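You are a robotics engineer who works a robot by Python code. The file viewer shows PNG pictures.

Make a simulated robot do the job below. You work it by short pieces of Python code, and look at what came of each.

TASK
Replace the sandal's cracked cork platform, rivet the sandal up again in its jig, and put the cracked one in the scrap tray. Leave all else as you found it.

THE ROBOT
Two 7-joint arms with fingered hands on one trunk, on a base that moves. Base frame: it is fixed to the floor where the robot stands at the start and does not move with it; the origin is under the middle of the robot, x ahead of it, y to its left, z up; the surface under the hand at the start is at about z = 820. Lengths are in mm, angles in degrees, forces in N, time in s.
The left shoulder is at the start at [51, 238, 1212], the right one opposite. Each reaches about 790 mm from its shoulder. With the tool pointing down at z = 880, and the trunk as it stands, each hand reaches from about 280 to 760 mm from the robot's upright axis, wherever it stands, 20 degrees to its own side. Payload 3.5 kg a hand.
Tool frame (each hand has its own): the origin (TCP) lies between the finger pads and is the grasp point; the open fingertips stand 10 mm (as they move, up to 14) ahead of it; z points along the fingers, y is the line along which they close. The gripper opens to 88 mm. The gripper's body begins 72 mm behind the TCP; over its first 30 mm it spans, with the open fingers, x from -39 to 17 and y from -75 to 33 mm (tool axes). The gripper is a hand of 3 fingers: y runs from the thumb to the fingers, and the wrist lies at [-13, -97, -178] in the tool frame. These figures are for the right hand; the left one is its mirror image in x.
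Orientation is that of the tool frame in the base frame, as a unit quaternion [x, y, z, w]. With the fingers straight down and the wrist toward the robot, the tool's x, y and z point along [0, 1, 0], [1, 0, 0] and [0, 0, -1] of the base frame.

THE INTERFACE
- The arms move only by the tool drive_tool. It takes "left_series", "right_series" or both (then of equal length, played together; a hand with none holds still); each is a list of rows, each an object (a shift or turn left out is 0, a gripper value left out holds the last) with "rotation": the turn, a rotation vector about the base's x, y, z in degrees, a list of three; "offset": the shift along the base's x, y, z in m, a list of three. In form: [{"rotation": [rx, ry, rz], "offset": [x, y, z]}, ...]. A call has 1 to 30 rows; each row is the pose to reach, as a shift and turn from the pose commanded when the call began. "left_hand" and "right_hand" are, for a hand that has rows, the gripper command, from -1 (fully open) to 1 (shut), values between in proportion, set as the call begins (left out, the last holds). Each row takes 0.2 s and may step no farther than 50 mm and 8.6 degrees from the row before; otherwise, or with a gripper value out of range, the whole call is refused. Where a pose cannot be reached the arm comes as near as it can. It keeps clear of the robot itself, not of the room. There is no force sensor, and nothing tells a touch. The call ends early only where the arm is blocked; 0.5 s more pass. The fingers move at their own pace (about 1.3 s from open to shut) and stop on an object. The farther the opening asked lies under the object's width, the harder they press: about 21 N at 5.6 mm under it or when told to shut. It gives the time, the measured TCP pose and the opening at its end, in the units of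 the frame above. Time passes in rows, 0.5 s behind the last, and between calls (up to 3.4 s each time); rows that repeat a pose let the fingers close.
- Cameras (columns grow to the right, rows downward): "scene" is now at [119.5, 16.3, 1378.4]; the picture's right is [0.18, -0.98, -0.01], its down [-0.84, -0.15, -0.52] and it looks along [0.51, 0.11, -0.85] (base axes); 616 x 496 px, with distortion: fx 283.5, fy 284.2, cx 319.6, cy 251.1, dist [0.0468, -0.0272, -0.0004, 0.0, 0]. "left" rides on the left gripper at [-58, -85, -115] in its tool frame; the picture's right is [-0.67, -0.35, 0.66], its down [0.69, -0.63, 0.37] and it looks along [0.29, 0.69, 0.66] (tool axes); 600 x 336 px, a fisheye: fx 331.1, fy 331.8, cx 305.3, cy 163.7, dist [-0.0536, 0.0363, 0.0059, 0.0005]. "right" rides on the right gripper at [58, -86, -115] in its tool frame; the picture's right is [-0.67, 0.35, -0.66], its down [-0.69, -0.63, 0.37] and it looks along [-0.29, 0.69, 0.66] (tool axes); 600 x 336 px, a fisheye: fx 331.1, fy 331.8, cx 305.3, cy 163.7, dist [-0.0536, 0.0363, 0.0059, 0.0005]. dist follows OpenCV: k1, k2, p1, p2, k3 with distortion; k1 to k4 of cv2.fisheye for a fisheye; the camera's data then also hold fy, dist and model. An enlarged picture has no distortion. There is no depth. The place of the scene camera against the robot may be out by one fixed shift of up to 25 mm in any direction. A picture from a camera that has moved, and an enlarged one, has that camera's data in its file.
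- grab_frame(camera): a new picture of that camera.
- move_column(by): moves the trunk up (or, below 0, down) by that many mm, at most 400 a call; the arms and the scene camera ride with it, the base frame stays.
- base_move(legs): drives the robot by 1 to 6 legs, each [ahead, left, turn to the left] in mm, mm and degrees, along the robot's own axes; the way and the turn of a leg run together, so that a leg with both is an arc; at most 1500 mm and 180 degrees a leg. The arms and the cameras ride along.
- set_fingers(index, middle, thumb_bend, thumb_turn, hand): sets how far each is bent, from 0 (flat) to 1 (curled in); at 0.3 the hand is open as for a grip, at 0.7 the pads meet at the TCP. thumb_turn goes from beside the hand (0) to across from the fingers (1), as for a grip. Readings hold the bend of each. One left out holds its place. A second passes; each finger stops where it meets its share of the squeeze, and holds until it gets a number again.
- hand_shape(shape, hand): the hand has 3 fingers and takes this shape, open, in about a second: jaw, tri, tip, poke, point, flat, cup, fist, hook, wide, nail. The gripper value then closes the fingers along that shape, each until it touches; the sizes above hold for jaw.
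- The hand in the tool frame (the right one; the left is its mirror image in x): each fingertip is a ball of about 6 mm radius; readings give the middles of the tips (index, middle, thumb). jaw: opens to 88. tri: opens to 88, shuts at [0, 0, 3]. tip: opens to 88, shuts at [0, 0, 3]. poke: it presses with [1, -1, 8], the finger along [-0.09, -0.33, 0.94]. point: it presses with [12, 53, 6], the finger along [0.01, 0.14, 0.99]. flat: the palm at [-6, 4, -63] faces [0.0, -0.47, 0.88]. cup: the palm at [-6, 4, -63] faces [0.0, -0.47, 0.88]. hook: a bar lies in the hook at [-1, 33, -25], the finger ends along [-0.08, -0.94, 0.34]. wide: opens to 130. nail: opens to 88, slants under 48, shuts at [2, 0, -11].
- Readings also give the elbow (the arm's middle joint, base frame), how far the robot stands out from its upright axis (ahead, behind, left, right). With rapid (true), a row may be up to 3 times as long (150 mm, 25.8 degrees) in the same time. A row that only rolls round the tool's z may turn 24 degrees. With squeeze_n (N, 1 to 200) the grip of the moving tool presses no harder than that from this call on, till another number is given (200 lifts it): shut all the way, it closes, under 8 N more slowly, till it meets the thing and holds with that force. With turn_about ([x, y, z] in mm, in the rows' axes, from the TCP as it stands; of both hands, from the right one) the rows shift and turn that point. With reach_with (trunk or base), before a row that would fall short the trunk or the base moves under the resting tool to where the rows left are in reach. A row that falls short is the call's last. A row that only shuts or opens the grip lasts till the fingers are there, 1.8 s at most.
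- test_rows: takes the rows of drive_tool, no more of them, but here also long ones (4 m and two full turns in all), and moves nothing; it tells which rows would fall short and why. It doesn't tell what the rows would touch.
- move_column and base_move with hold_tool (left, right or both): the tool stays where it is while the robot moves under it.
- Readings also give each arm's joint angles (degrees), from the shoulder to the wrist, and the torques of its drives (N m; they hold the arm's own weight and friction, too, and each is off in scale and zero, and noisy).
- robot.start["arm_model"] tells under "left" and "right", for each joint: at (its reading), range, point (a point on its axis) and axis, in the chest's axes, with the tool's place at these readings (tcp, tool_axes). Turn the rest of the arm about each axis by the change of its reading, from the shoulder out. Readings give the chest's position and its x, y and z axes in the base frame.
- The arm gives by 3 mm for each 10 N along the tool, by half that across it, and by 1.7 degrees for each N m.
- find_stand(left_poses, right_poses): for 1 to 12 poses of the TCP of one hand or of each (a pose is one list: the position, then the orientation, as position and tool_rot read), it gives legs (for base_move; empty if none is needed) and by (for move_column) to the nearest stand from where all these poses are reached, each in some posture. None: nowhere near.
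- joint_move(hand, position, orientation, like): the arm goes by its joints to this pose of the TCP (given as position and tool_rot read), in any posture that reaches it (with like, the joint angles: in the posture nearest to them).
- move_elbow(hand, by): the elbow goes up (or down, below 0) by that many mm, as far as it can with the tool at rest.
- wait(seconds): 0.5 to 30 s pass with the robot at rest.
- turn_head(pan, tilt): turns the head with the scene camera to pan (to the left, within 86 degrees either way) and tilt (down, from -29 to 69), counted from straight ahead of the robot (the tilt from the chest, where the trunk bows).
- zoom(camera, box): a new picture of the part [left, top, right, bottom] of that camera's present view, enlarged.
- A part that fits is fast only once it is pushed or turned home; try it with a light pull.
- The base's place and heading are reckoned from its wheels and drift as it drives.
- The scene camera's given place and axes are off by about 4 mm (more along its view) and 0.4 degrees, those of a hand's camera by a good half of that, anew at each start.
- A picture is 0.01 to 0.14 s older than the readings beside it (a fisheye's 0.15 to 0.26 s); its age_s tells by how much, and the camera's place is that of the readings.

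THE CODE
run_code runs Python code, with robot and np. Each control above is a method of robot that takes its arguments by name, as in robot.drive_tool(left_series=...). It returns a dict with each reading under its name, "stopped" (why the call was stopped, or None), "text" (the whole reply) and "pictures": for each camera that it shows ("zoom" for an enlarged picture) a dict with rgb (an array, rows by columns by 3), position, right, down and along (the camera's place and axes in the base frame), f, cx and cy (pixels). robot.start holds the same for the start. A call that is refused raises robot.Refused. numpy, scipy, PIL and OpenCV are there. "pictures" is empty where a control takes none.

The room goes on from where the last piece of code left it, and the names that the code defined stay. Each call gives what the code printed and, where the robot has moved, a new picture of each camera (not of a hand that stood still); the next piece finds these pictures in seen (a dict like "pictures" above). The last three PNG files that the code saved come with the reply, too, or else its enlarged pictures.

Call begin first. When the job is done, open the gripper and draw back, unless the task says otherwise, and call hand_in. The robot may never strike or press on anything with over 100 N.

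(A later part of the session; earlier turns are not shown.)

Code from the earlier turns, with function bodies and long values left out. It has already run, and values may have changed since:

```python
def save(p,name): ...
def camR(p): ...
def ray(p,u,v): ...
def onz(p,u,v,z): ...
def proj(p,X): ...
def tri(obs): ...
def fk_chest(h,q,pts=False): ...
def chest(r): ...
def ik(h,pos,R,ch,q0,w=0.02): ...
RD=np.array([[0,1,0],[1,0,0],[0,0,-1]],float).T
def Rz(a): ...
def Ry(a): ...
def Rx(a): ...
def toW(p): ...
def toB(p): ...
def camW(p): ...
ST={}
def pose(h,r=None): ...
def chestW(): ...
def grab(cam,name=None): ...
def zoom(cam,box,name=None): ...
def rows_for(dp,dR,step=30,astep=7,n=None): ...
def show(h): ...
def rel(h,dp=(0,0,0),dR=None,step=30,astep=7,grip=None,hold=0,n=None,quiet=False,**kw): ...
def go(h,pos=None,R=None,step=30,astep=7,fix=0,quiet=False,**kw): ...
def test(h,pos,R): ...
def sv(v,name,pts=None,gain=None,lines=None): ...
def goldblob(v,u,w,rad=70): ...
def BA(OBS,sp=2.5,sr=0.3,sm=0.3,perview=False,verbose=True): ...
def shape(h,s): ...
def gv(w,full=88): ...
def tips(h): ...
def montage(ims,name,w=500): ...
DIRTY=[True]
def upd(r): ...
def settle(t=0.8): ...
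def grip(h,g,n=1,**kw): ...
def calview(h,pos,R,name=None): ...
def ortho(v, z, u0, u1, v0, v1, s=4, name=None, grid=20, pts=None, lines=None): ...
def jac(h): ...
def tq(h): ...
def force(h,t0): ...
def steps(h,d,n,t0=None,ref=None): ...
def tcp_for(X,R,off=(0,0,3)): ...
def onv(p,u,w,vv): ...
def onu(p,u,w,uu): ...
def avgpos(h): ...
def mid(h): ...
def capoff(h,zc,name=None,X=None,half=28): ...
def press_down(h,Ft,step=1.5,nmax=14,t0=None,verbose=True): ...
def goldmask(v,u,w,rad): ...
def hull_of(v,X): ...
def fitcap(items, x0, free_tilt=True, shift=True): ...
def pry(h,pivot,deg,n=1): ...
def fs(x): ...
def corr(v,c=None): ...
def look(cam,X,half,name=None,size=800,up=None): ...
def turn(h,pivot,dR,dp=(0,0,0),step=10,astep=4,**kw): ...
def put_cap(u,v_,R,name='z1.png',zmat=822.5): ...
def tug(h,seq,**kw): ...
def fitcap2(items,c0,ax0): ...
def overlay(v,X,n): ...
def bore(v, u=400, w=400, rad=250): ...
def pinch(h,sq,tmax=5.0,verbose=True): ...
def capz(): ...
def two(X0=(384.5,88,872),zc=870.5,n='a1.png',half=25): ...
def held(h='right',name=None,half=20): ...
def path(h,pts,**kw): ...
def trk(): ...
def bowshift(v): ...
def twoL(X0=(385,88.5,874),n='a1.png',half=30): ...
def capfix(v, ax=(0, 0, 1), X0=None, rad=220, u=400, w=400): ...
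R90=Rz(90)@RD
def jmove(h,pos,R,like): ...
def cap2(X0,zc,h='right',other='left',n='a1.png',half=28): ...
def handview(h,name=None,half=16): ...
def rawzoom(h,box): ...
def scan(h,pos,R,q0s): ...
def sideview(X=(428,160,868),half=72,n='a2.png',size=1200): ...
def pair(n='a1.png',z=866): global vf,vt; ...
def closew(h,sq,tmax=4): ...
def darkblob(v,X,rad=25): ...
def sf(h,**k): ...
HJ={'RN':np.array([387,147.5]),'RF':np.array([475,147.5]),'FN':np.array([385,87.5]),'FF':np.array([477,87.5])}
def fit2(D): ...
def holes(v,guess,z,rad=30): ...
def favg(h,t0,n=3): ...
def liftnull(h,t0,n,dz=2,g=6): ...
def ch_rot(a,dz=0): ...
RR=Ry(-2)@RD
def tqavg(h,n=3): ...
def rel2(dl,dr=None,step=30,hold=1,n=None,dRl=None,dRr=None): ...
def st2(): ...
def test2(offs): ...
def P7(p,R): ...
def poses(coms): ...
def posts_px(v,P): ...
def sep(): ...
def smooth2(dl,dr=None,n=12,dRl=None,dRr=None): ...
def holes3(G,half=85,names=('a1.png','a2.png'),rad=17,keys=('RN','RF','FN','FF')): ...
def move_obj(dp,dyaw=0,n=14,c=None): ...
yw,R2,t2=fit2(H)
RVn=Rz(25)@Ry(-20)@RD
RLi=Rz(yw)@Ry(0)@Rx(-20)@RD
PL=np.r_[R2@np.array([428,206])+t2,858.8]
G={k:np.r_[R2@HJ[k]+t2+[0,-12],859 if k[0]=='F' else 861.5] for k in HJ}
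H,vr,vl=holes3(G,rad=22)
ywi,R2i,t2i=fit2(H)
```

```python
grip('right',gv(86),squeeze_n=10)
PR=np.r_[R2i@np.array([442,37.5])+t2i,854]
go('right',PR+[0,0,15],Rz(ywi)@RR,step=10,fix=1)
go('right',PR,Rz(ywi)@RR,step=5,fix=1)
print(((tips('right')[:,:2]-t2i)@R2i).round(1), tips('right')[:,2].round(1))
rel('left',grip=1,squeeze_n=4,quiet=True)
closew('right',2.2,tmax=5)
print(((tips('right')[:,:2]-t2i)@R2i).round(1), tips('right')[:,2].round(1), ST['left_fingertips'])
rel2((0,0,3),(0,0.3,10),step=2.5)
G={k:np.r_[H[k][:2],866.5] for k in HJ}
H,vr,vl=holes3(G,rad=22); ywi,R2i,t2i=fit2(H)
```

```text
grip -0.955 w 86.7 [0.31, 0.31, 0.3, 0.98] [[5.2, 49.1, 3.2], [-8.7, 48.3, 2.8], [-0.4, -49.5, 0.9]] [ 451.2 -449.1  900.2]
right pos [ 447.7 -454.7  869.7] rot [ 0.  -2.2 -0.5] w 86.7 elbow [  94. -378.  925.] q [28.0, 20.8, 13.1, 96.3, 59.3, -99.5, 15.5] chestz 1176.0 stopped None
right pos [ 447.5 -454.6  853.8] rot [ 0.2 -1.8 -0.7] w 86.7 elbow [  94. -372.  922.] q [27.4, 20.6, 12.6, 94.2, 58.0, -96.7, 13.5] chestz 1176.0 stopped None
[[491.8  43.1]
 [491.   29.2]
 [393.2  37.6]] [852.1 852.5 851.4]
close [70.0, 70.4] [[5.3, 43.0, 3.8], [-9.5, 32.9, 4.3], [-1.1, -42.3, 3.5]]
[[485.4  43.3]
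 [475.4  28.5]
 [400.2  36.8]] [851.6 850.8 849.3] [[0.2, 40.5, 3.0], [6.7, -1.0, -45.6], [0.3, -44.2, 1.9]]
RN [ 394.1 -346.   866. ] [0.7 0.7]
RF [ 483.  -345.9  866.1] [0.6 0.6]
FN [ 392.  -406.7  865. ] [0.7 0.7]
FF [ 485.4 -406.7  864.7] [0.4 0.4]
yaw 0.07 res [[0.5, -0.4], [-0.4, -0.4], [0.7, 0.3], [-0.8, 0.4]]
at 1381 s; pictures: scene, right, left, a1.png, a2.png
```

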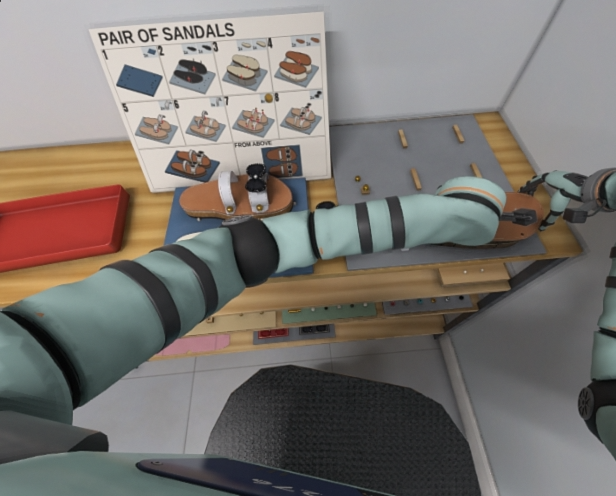

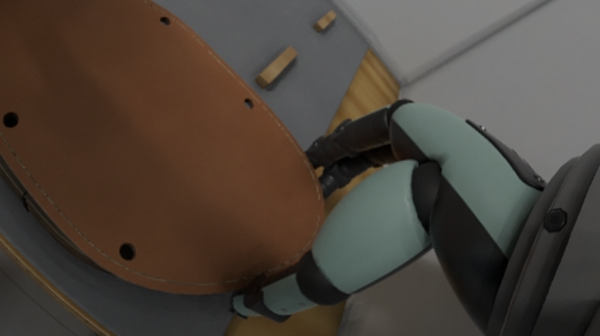

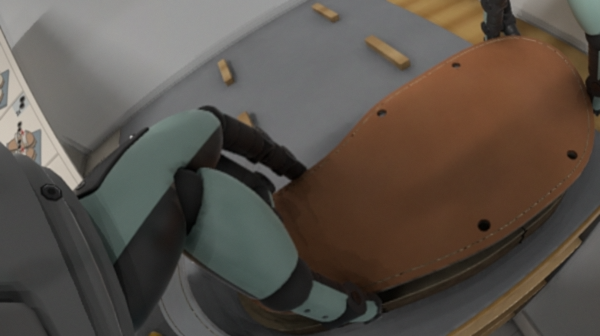

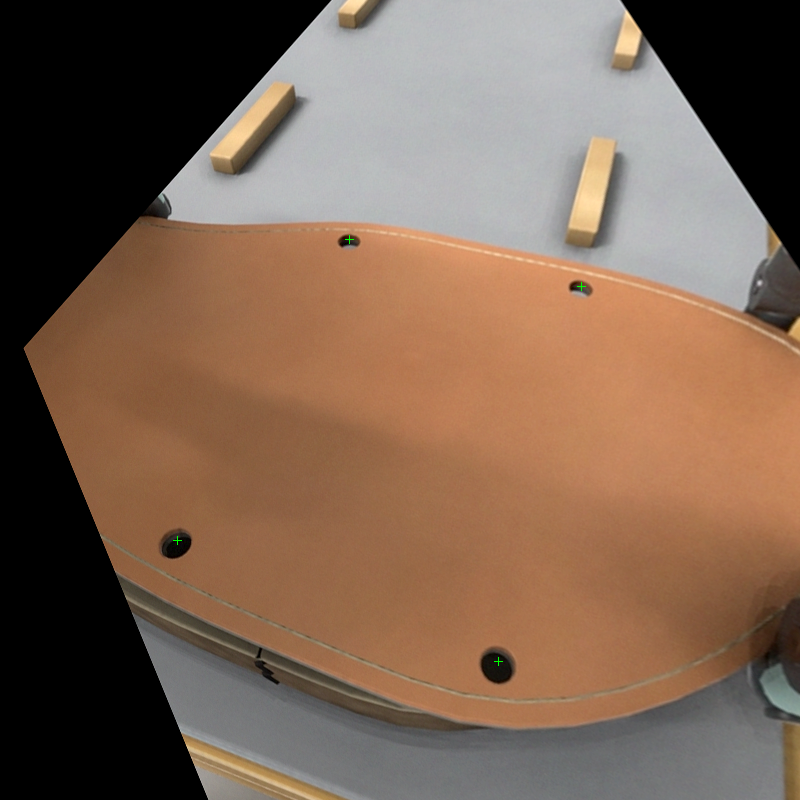

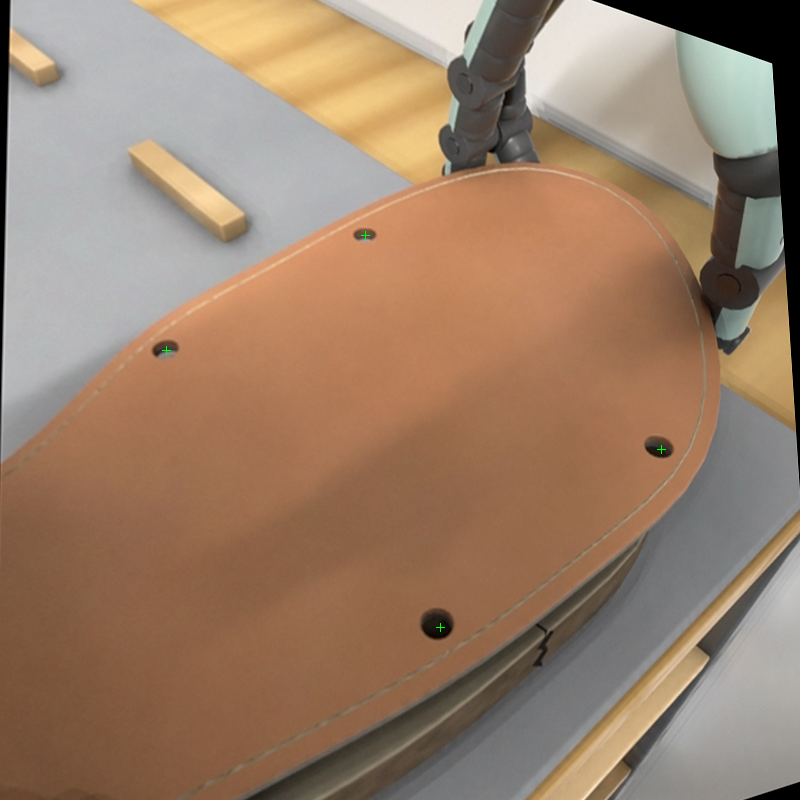

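```python
print(onz(vr,600,140,834.8).round(0),onz(vr,580,232,834.8).round(0),onz(vr,285,87,834.8).round(0),onz(vr,222,157,834.8).round(0))
test2([(0,0,6),(139,30,6),(139,30,-28)])
```

```text
[ 605. -404.  835.] [ 546. -404.  835.] [ 605. -267.  835.] [ 549. -266.  835.]
every row is in reach
left fingertips at the last pose, as now bent (base frame): [[499.0, -416.0, 839.0], [468.0, -378.0, 882.0], [420.0, -384.0, 840.0]]
right fingertips at the last pose, as now bent (base frame): [[453.0, -574.0, 833.0], [438.0, -583.0, 833.0], [373.0, -547.0, 831.0]]
at 1381 s; pictures: scene
```

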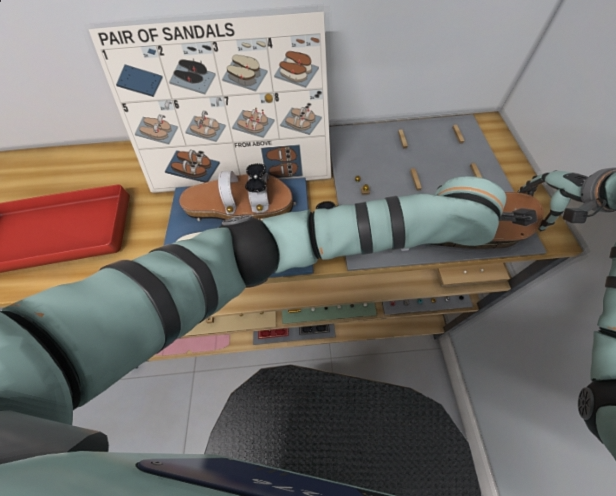

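```python
smooth2((0,0,6),n=4)
smooth2((139,10,0),n=18)
H={k:H[k]+[139,10,6] for k in H}
H,vr,vl=holes3(H,rad=22); ywi,R2i,t2i=fit2(H); print(ST['left_fingertips'],tips('left').round(1),tips('right').round(1))
```

```text
L [ 437.4 -284.5  875.4] R [ 448.1 -455.9  869.5] d [-10.7 171.4   5.9] elb [ 328.   77. 1008.] [  98. -374.  925.] chest 1176.0
   w 68.7 65.9 [[4.8, 42.1, 4.5], [-10.2, 30.5, 3.7], [-1.2, -39.8, 3.0]]
L [ 574.6 -276.1  875.9] R [ 586.8 -445.2  869.9] d [-12.2 169.1   6. ] elb [ 354.   60. 1062.] [ 212. -371. 1007.] chest 1176.1
   w 72.1 63.0 [[6.2, 41.9, 4.0], [-9.7, 30.8, 3.4], [-0.1, -38.8, 2.9]]
RN [ 532.4 -334.7  874.4] [0.2 0.2]
RF [ 620.3 -334.9  874.2] [0.1 0.1]
FN [ 530.2 -394.6  874.5] [0. 0.]
FF [ 622.1 -394.6  874.3] [0.1 0.1]
yaw -0.07 res [[-0.1, 0.1], [0.0, 0.1], [-0.0, -0.0], [0.1, -0.2]]
[[0.2, 40.5, 3.0], [6.7, -1.0, -45.6], [0.5, -43.7, 3.7]] [[ 615.1 -277.3  873. ]
 [ 573.8 -254.4  916.6]
 [ 530.9 -276.5  872.3]] [[ 628.9 -439.4  867.2]
 [ 617.6 -455.2  867.5]
 [ 548.1 -444.9  865.8]]
at 1386 s; pictures: scene, right, left, a1.png, a2.png
```

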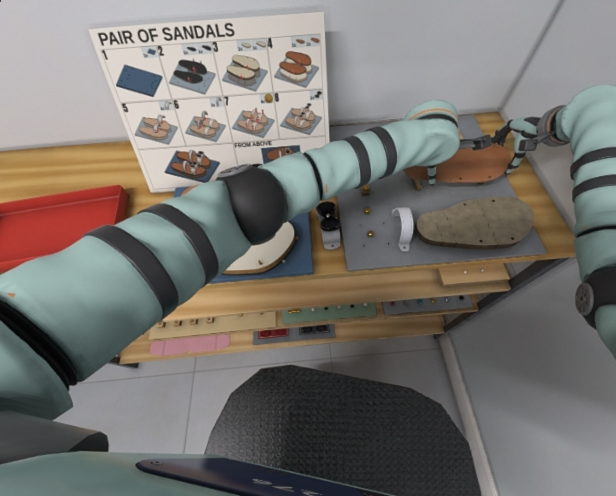

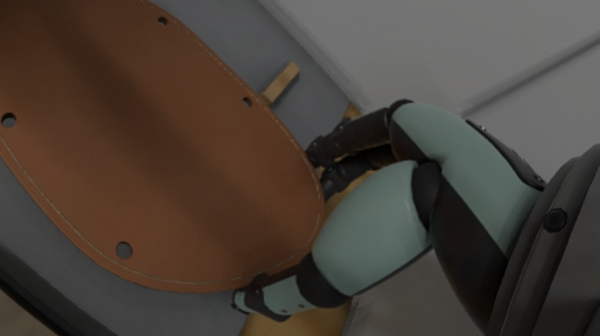

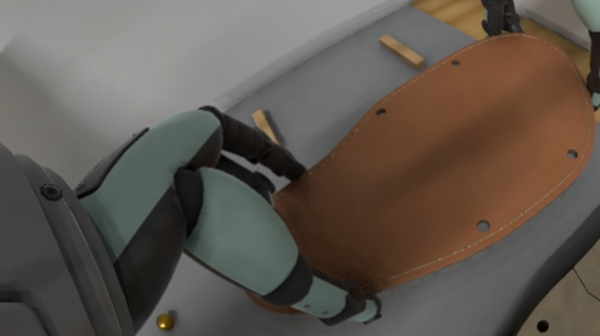

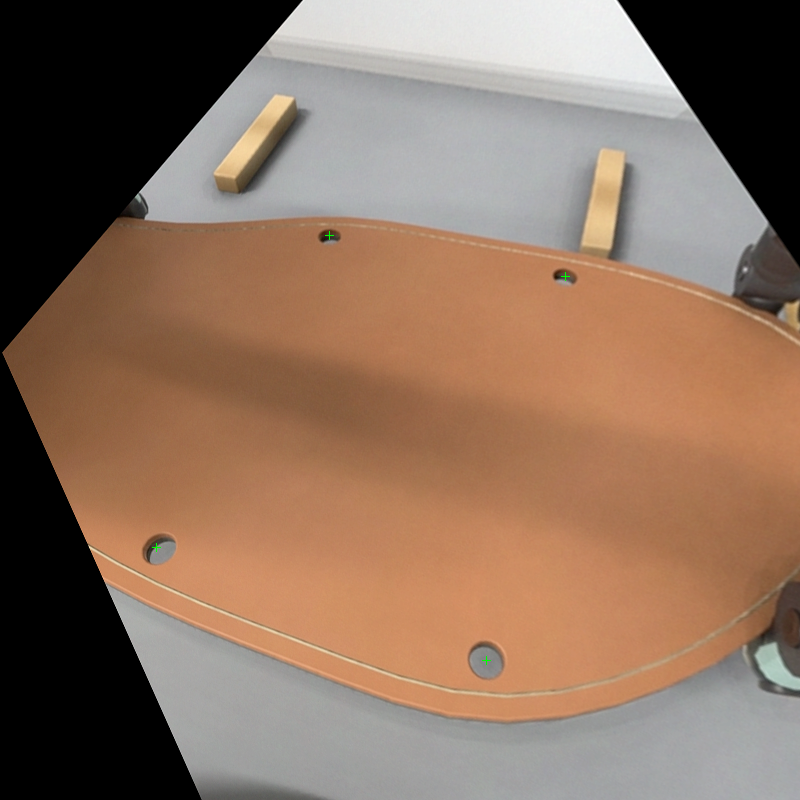

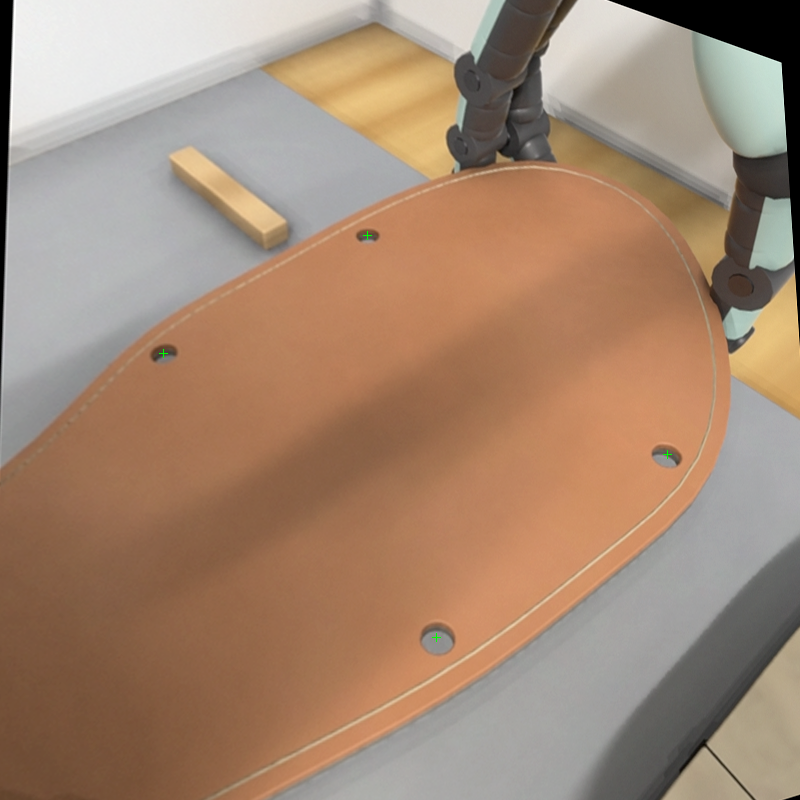

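```python
smooth2((0,0,30),n=7)
cH=np.mean(list(H.values()),0)
smooth2((431-cH[0],50,0),n=20)
H={k:H[k]+[431-cH[0],50,30] for k in H}
H,vr,vl=holes3(H,rad=22); ywi,R2i,t2i=fit2(H); print(ST['left_fingertips'],tips('left').round(1),tips('right').round(1))
```

```text
L [ 574.9 -276.1  905.3] R [ 586.3 -445.9  899.9] d [-11.5 169.8   5.4] elb [ 359.   63. 1072.] [ 216. -372. 1012.] chest 1176.1
   w 72.1 62.8 [[4.9, 41.2, 3.2], [-9.7, 30.8, 3.4], [-0.1, -38.8, 2.9]]
L [ 430.2 -225.2  904.9] R [ 441.5 -395.3  899.1] d [-11.3 170.1   5.8] elb [339. 127. 986.] [ 104. -342.  914.] chest 1175.3
   w 70.9 59.5 [[4.9, 41.2, 3.2], [-9.7, 30.8, 3.4], [-1.0, -38.0, 2.3]]
RN [ 386.1 -284.4  905.4] [0.1 0.1]
RF [ 472.7 -284.4  905.4] [0.1 0.1]
FN [ 383.9 -343.2  905.4] [0. 0.]
FF [ 474.4 -343.3  905.6] [0.1 0.1]
yaw -0.1 res [[-0.8, 0.6], [0.6, 0.5], [-0.7, -0.5], [0.8, -0.6]]
[[0.8, 41.2, 3.3], [6.7, -1.0, -45.6], [-0.1, -44.4, 2.4]] [[ 471.4 -225.9  901.6]
 [ 429.4 -203.4  945.5]
 [ 385.8 -225.6  902.6]] [[ 482.9 -390.8  897.3]
 [ 472.3 -405.3  896.7]
 [ 403.6 -395.9  895.6]]
at 1392 s; pictures: scene, right, left, a1.png, a2.png
```

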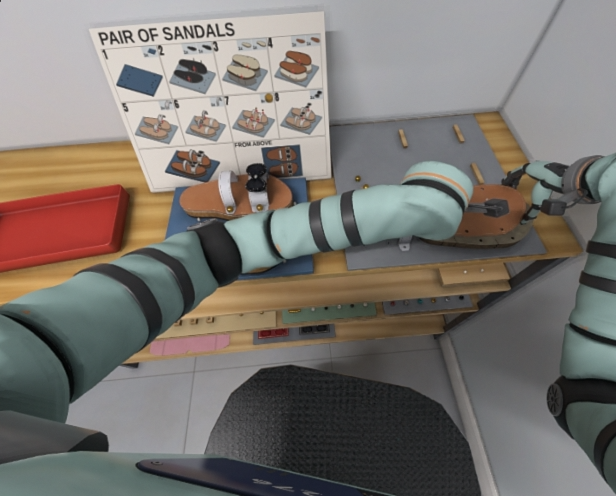

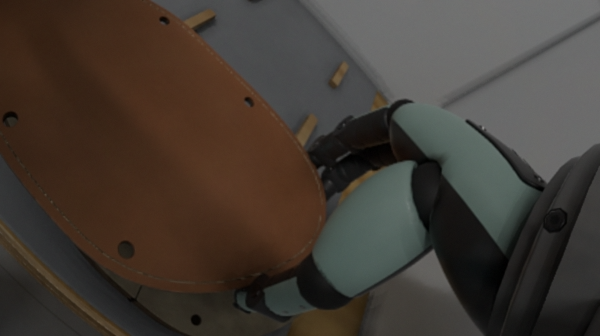

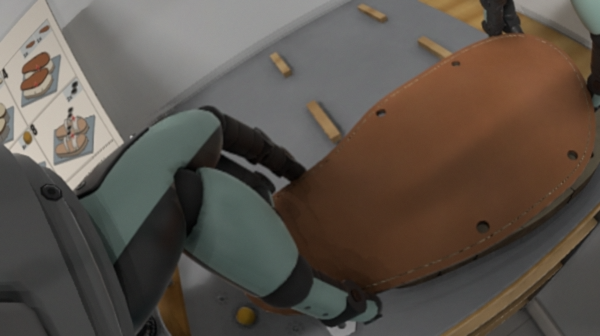

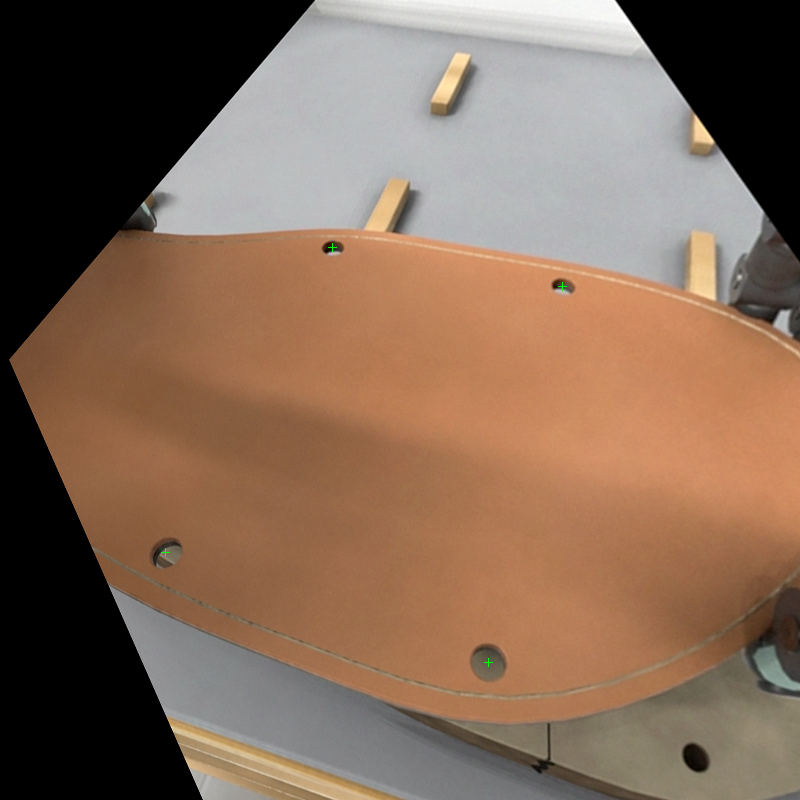

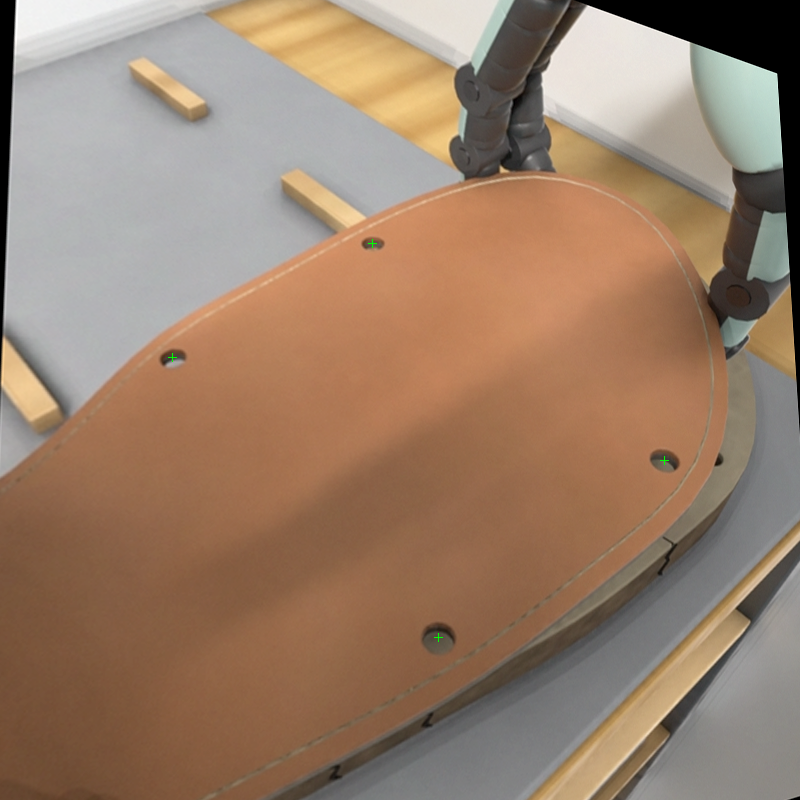

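```python
for i in range(3):
    smooth2((0,143.3,0),(0,143.6,0),n=18); H={k:H[k]+[0,143.3,0] for k in H}
    if ST['right_gripper_width']<48: print('creep'); break
else:
    smooth2((8,0,-14),n=6); H={k:H[k]+[8,0,-14] for k in H}
H,vr,vl=holes3(H,rad=22); ywi,R2i,t2i=fit2(H); print(tips('left').round(1),tips('right').round(1))
va=look('right',(388,110,875),45,'a1.png'); vb=look('left',(388,125,875),45,'a2.png')
```

```text
L [430.2 -79.7 905.7] R [ 441.9 -250.8  899. ] d [-11.6 171.1   6.7] elb [331. 261. 964.] [ 112. -323.  911.] chest 1175.4
   w 70.4 63.9 [[3.9, 41.1, 4.9], [-9.7, 30.8, 3.4], [0.0, -39.7, 3.5]]
L [430.3  62.5 905.8] R [ 440.  -106.4  900.1] d [ -9.7 168.9   5.7] elb [ 284.  412. 1015.] [ 176. -319.  946.] chest 1175.6
   w 69.6 59.8 [[4.4, 41.4, 3.2], [-9.7, 30.8, 3.4], [0.1, -37.8, 1.9]]
L [429.7 207.2 905.6] R [442.6  37.1 899.2] d [-12.9 170.1   6.4] elb [ 190.  511. 1160.] [ 235. -233.  992.] chest 1175.3
   w 69.6 59.6 [[4.4, 41.4, 3.2], [-9.7, 30.8, 3.4], [-1.9, -37.2, 2.0]]
L [438.  206.2 891.5] R [449.5  37.5 884.5] d [-11.5 168.8   7. ] elb [ 194.  507. 1142.] [ 234. -231.  991.] chest 1175.3
   w 69.7 59.6 [[4.4, 41.4, 3.2], [-9.7, 30.8, 3.4], [-0.6, -37.5, 2.3]]
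RN [395.4 147.9 887.7] [0.1 0.1]
RF [484.6 147.2 887.4] [0. 0.]
FN [392.9  86.8 888.4] [0.1 0.1]
FF [486.7  86.3 887.5] [0.1 0.1]
yaw -0.32 res [[0.7, -0.6], [-0.6, -0.4], [0.8, 0.5], [-0.9, 0.5]]
[[479.3 204.7 888.9]
 [437.1 228.1 932.1]
 [394.3 206.5 889.4]] [[491.   41.5 882.6]
 [480.3  27.5 882.1]
 [412.1  37.2 881. ]]
at 1406 s; pictures: scene, right, left, a1.png, a2.png
```

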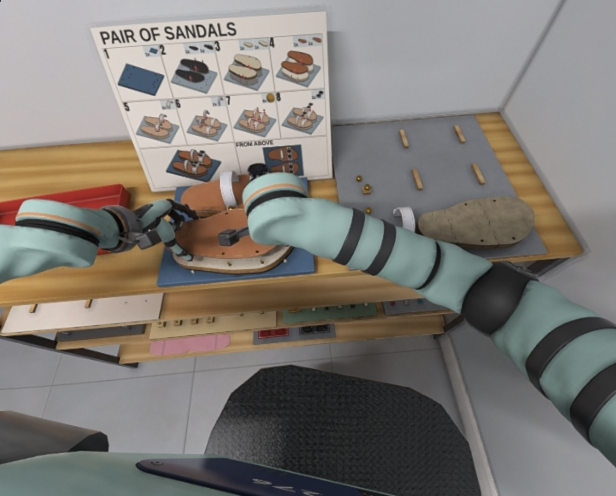

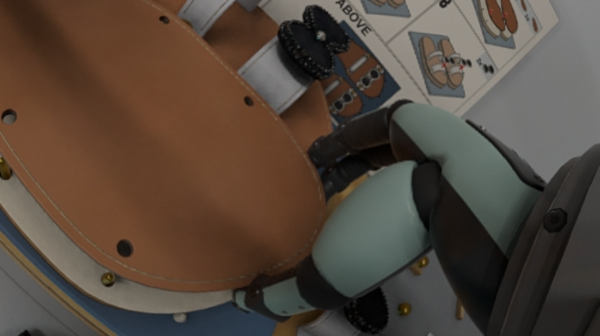

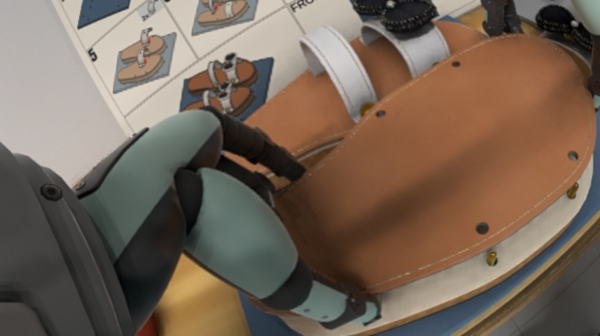

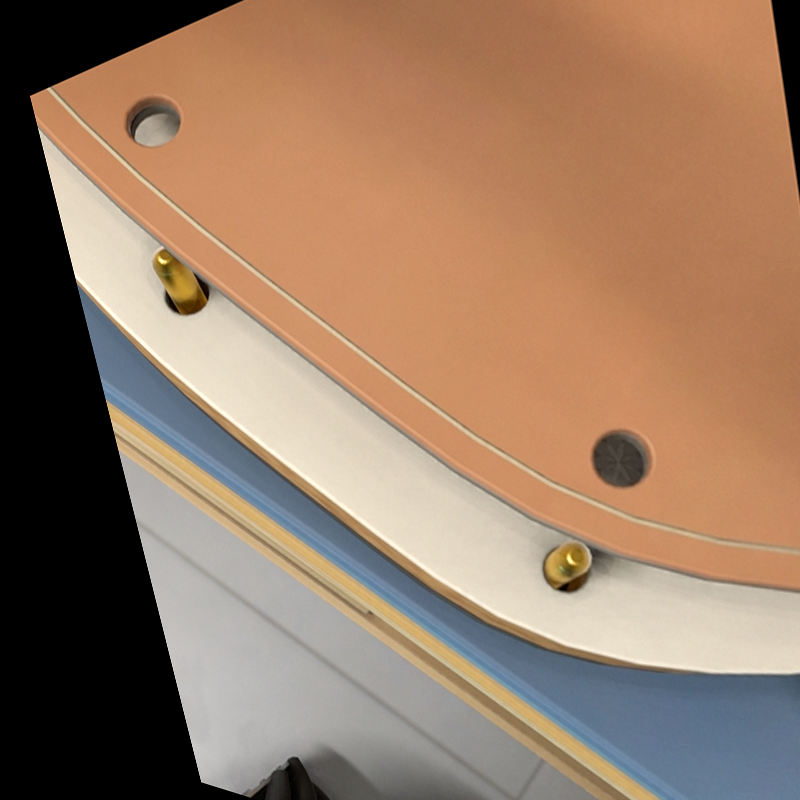

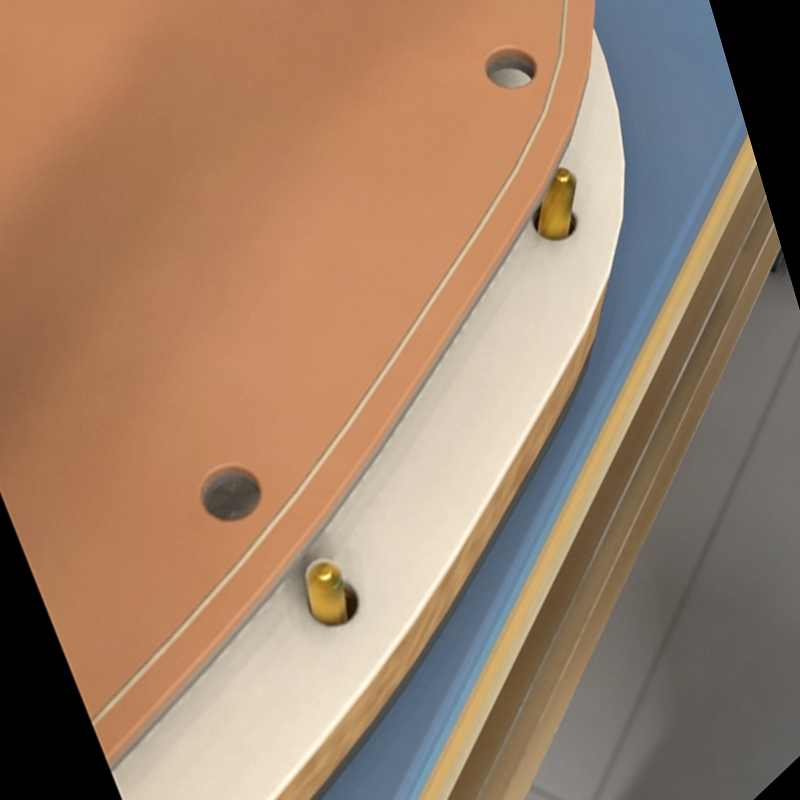

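```python
hRN=tri([(va,155,121),(vb,231,492)])[0]; hFN=tri([(va,622,459),(vb,511,66)])[0]
pRN=tri([(va,164,259),(vb,324,573)])[0]; pFN=tri([(va,574,556),(vb,564,175)])[0]
print(hRN,pRN,hRN-pRN); print(hFN,pFN,hFN-pFN)
d=-((hRN-pRN)+(hFN-pFN))/2; d[2]+=4+2.5
print(d)
smooth2(d,n=6); H={k:H[k]+d for k in H}; DIRTY[0]=False
va=look('right',(388,110,875),45,'a1.png'); vb=look('left',(388,125,875),45,'a2.png')
```

```text
[395.55 147.52 887.41] [387.35 144.93 868.05] [ 8.21  2.59 19.35]
[392.91  86.62 888.48] [385.43  83.98 868.79] [ 7.48  2.64 19.68]
[ -7.84  -2.61 -13.02]
L [430.1 204.1 879.1] R [443.   33.9 872.8] d [-12.9 170.2   6.3] elb [ 187.  510. 1128.] [ 229. -237.  987.] chest 1175.3
   w 69.7 59.6 [[4.4, 41.4, 3.2], [-9.7, 30.8, 3.4], [-0.6, -37.5, 2.3]]
at 1407 s; pictures: scene, right, left, a1.png, a2.png
```

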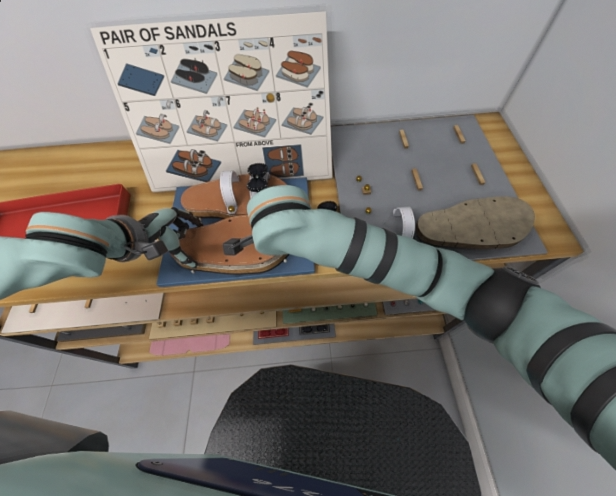

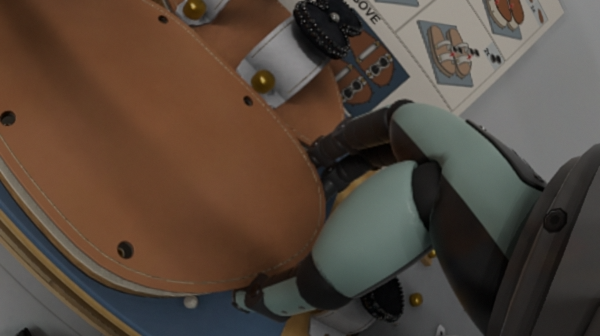

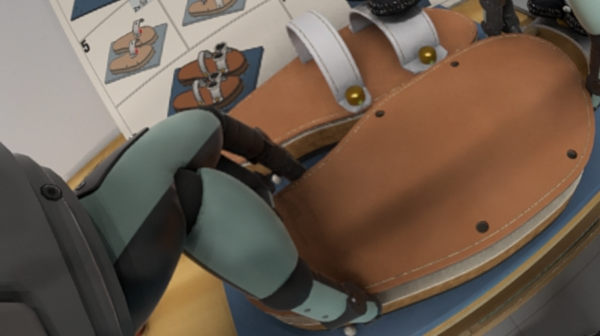

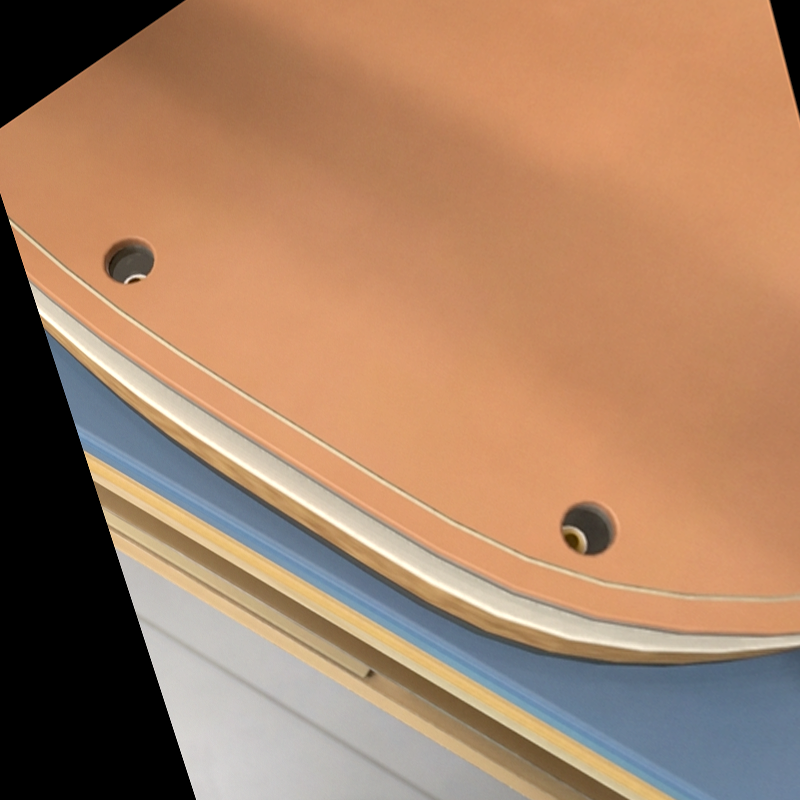

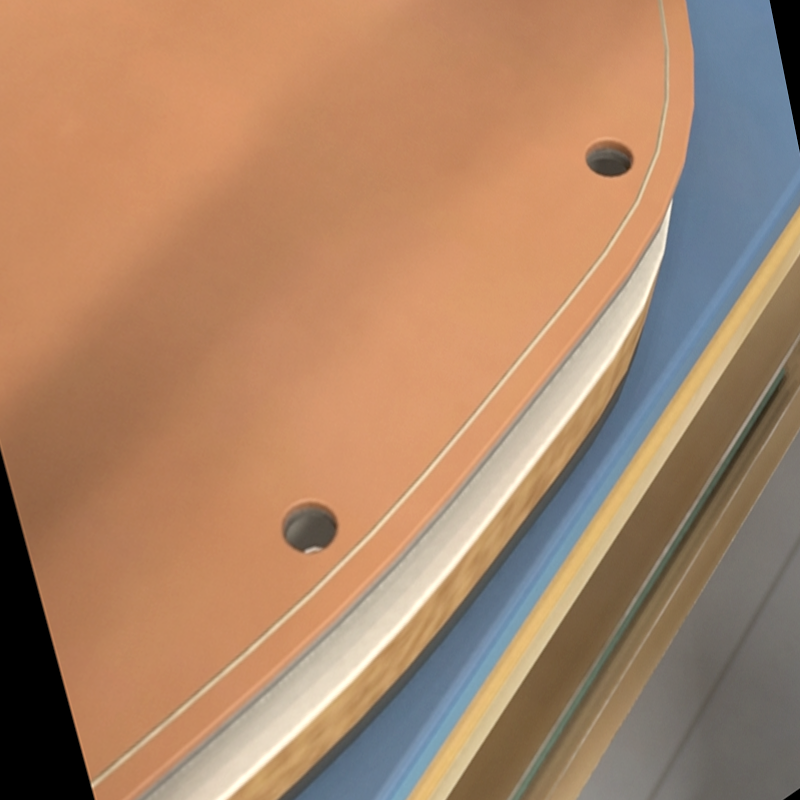

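```python
z=877.8
for nm,vv,hp,tp in (('FN',va,(590,529),(572,541)),('RN',va,(130,260),(136,286)),('RNl',vb,(310,526),(314,562))):
    a=onz(vv,*hp,z); b=onz(vv,*tp,z-6.3); print(nm,(a-b).round(1))
for i in range(5):
    rel2((0,0,-1.5)); 
print(tips('left').round(1),tips('right').round(1)); DIRTY[0]=False
va=look('right',(430,100,870),80,'a1.png'); vb=look('left',(430,135,870),80,'a2.png')
```

```text
FN [ 0.5 -0.7  6.3]
RN [ 0.7 -0.6  6.3]
RNl [ 0.9 -1.1  6.3]
[[470.9 201.5 868.2]
 [429.7 224.9 911.4]
 [386.8 204.  868.9]] [[483.5  38.6 863.2]
 [472.3  24.4 863.8]
 [403.8  33.9 860.8]]
at 1410 s; pictures: scene, right, left, a1.png, a2.png
```

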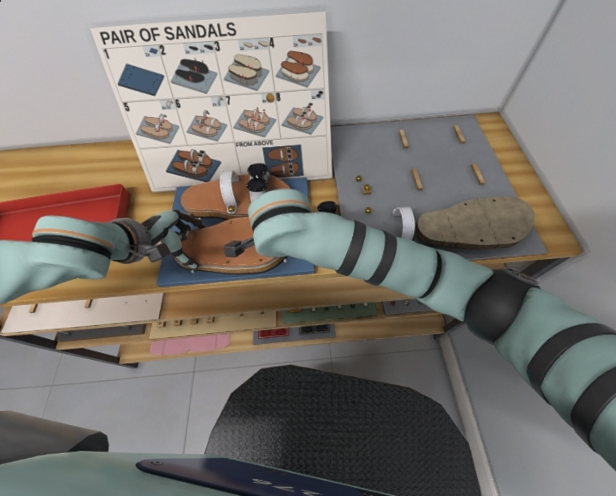

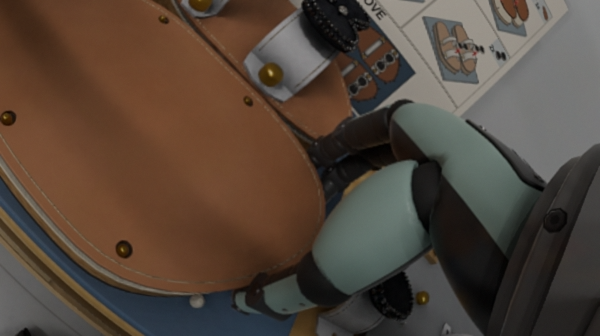

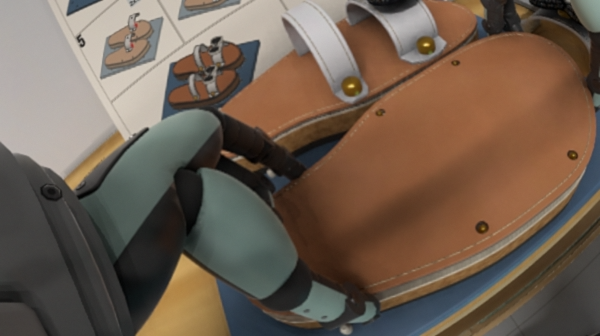

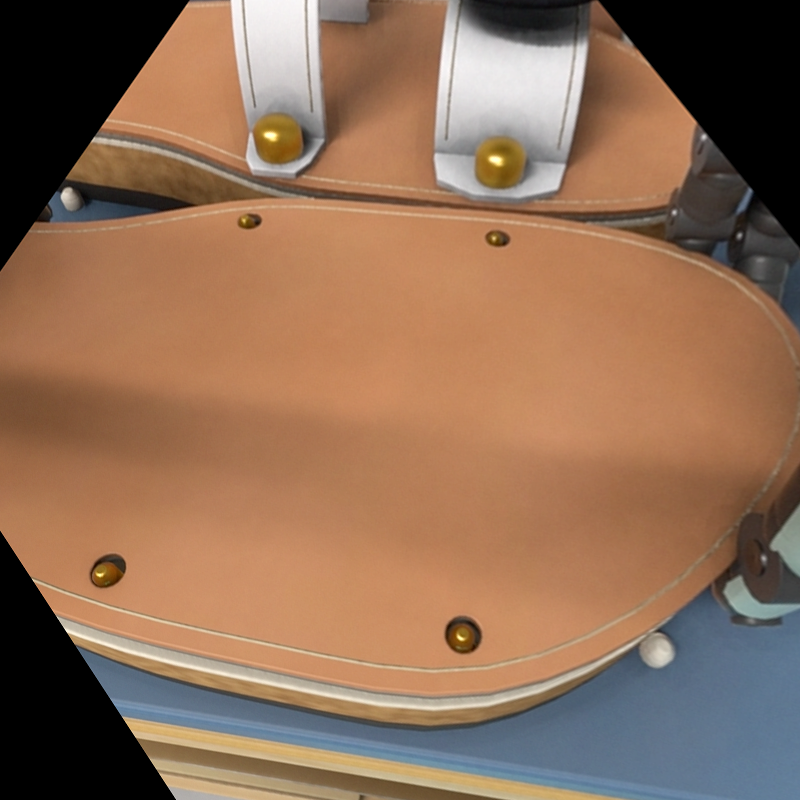

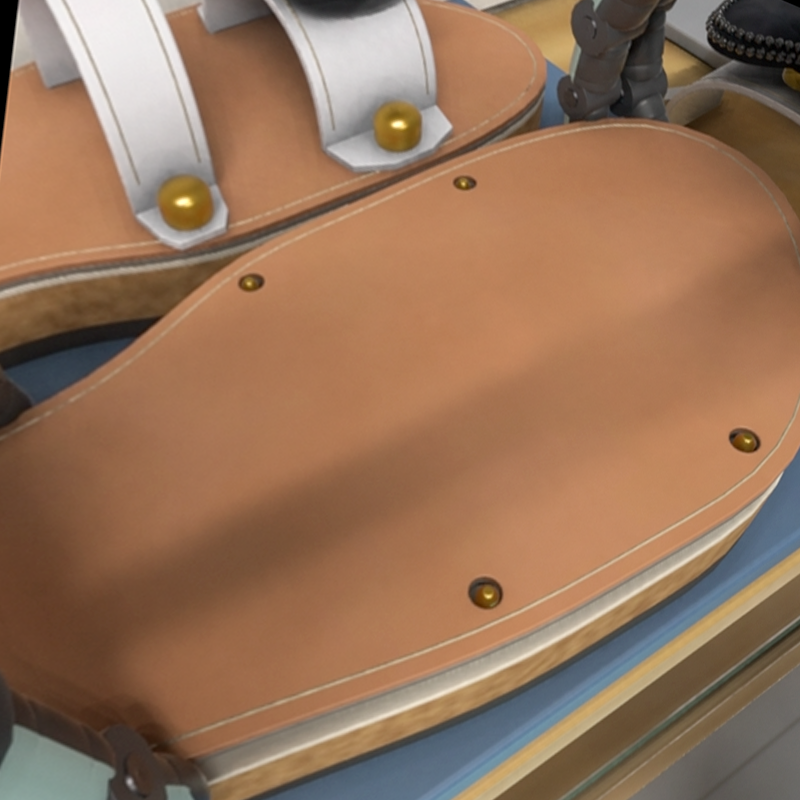

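```python
rel2((0,0,-4),(0,0,-2.5),step=1.5)
grip('right',gv(78),squeeze_n=10); grip('left',gv(86),squeeze_n=10)
rel2((0,0,40),(0,-2,45),step=10)
vr=look('right',(430,117,865),80,'a1.png'); vl=look('left',(430,117,865),80,'a2.png')
v=look('scene',(400,135,855),130,'a0.png')
```

```text
grip -0.773 w 74.7 [0.35, 0.35, 0.37, 0.98] [[5.3, 45.0, 2.8], [-9.0, 44.5, 3.0], [-0.3, -45.8, 1.7]] [442.2  31.6 863.2]
grip -0.955 w 76.4 [0.32, 0.93, 0.35, 0.98] [[0.5, 48.2, 1.6], [6.3, -2.8, -39.7], [0.2, -48.9, 0.8]] [431.  204.2 867.9]
at 1429 s; pictures: scene, right, left, a1.png, a2.png, a0.png
```

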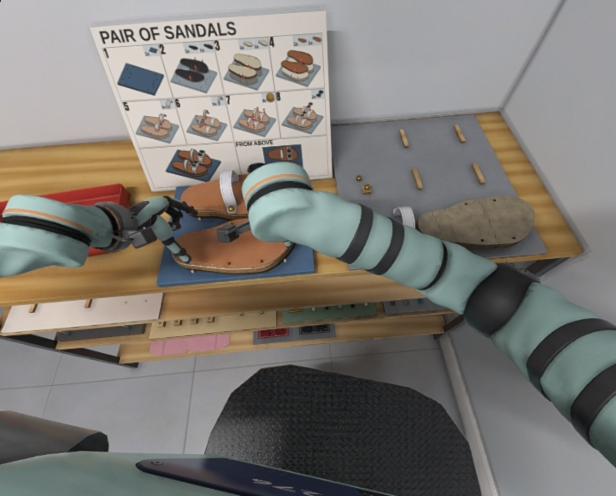

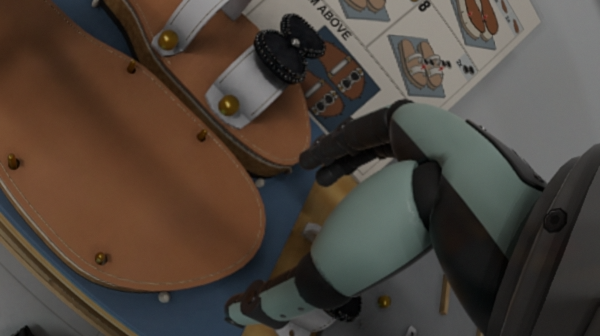

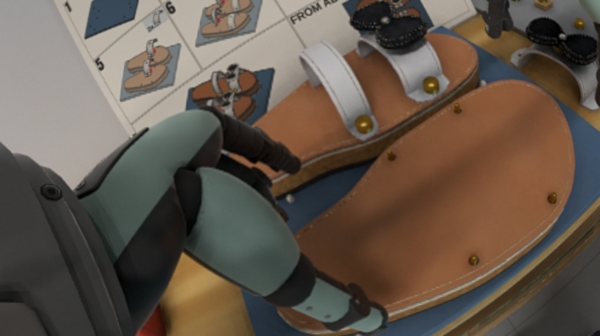

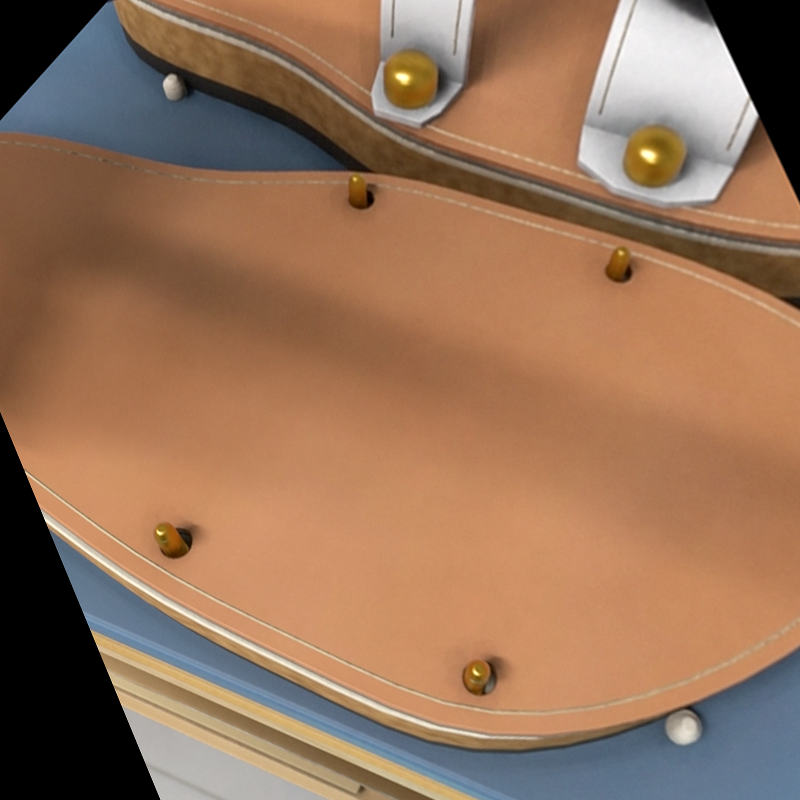

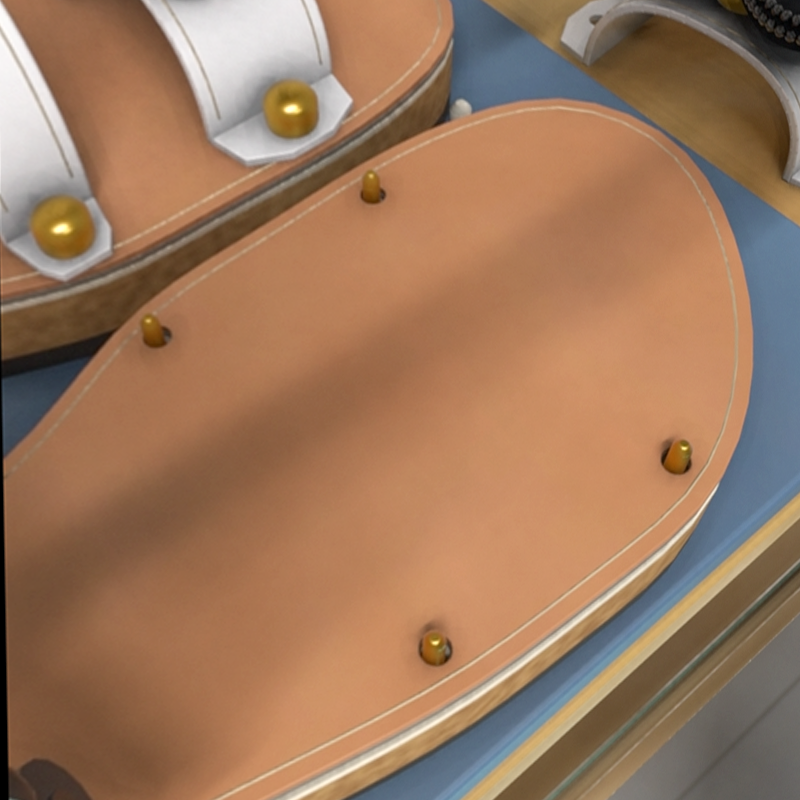

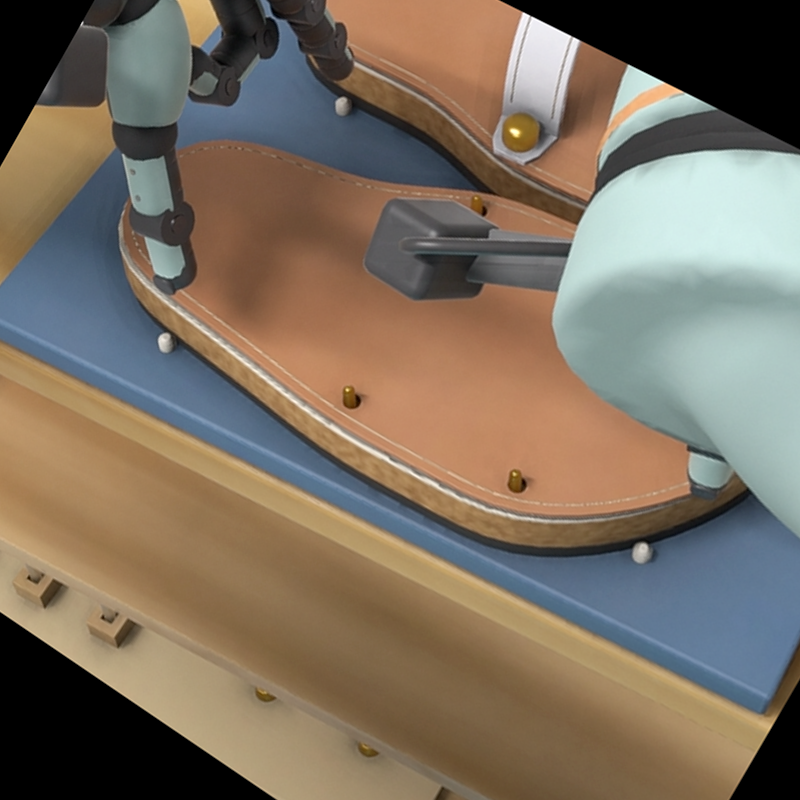

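```python
rel2((0,0,20),step=12)
go('right',(470,-60,960),Rz(45)@RD)
go('right',(478,-60,945),R90)
sep()
v=look('scene',(640,200,930),70,'a0.png')
vr=look('right',(478,-48,850),60,'a1.png')
go('left',(440,120,935),Rz(-20)@Rx(-30)@RD)
vl=look('left',(478,-48,850),60,'a2.png')
```

```text
right pos [469.7 -58.5 959.9] rot [-0.1 -0.1 44.9] w 74.7 elbow [ 244. -349. 1045.] q [64.3, 22.7, -46.7, 98.8, 80.6, -90.2, 39.5] chestz 1175.6 stopped None
right pos [478.1 -58.5 944. ] rot [ 0.1 -0.4 90. ] w 74.7 elbow [ 261. -324. 1058.] q [68.4, 17.2, -43.2, 75.2, 112.3, -96.8, -17.7] chestz 1175.6 stopped None
L [430.6 202.4 926.6] R [478.1 -58.5 944. ] d [-47.5 260.9 -17.4] elb [ 195.  509. 1185.] [ 261. -324. 1058.] chest 1175.6
left pos [441.6 118.5 934.6] rot [-29.4   5.1 -19.6] w 76.4 elbow [ 241.  490. 1134.] q [15.7, 84.4, -25.7, 133.3, 70.2, -43.2, 75.6] chestz 1175.6 stopped None
at 1444 s; pictures: scene, right, left, a0.png, a1.png, a2.png
```

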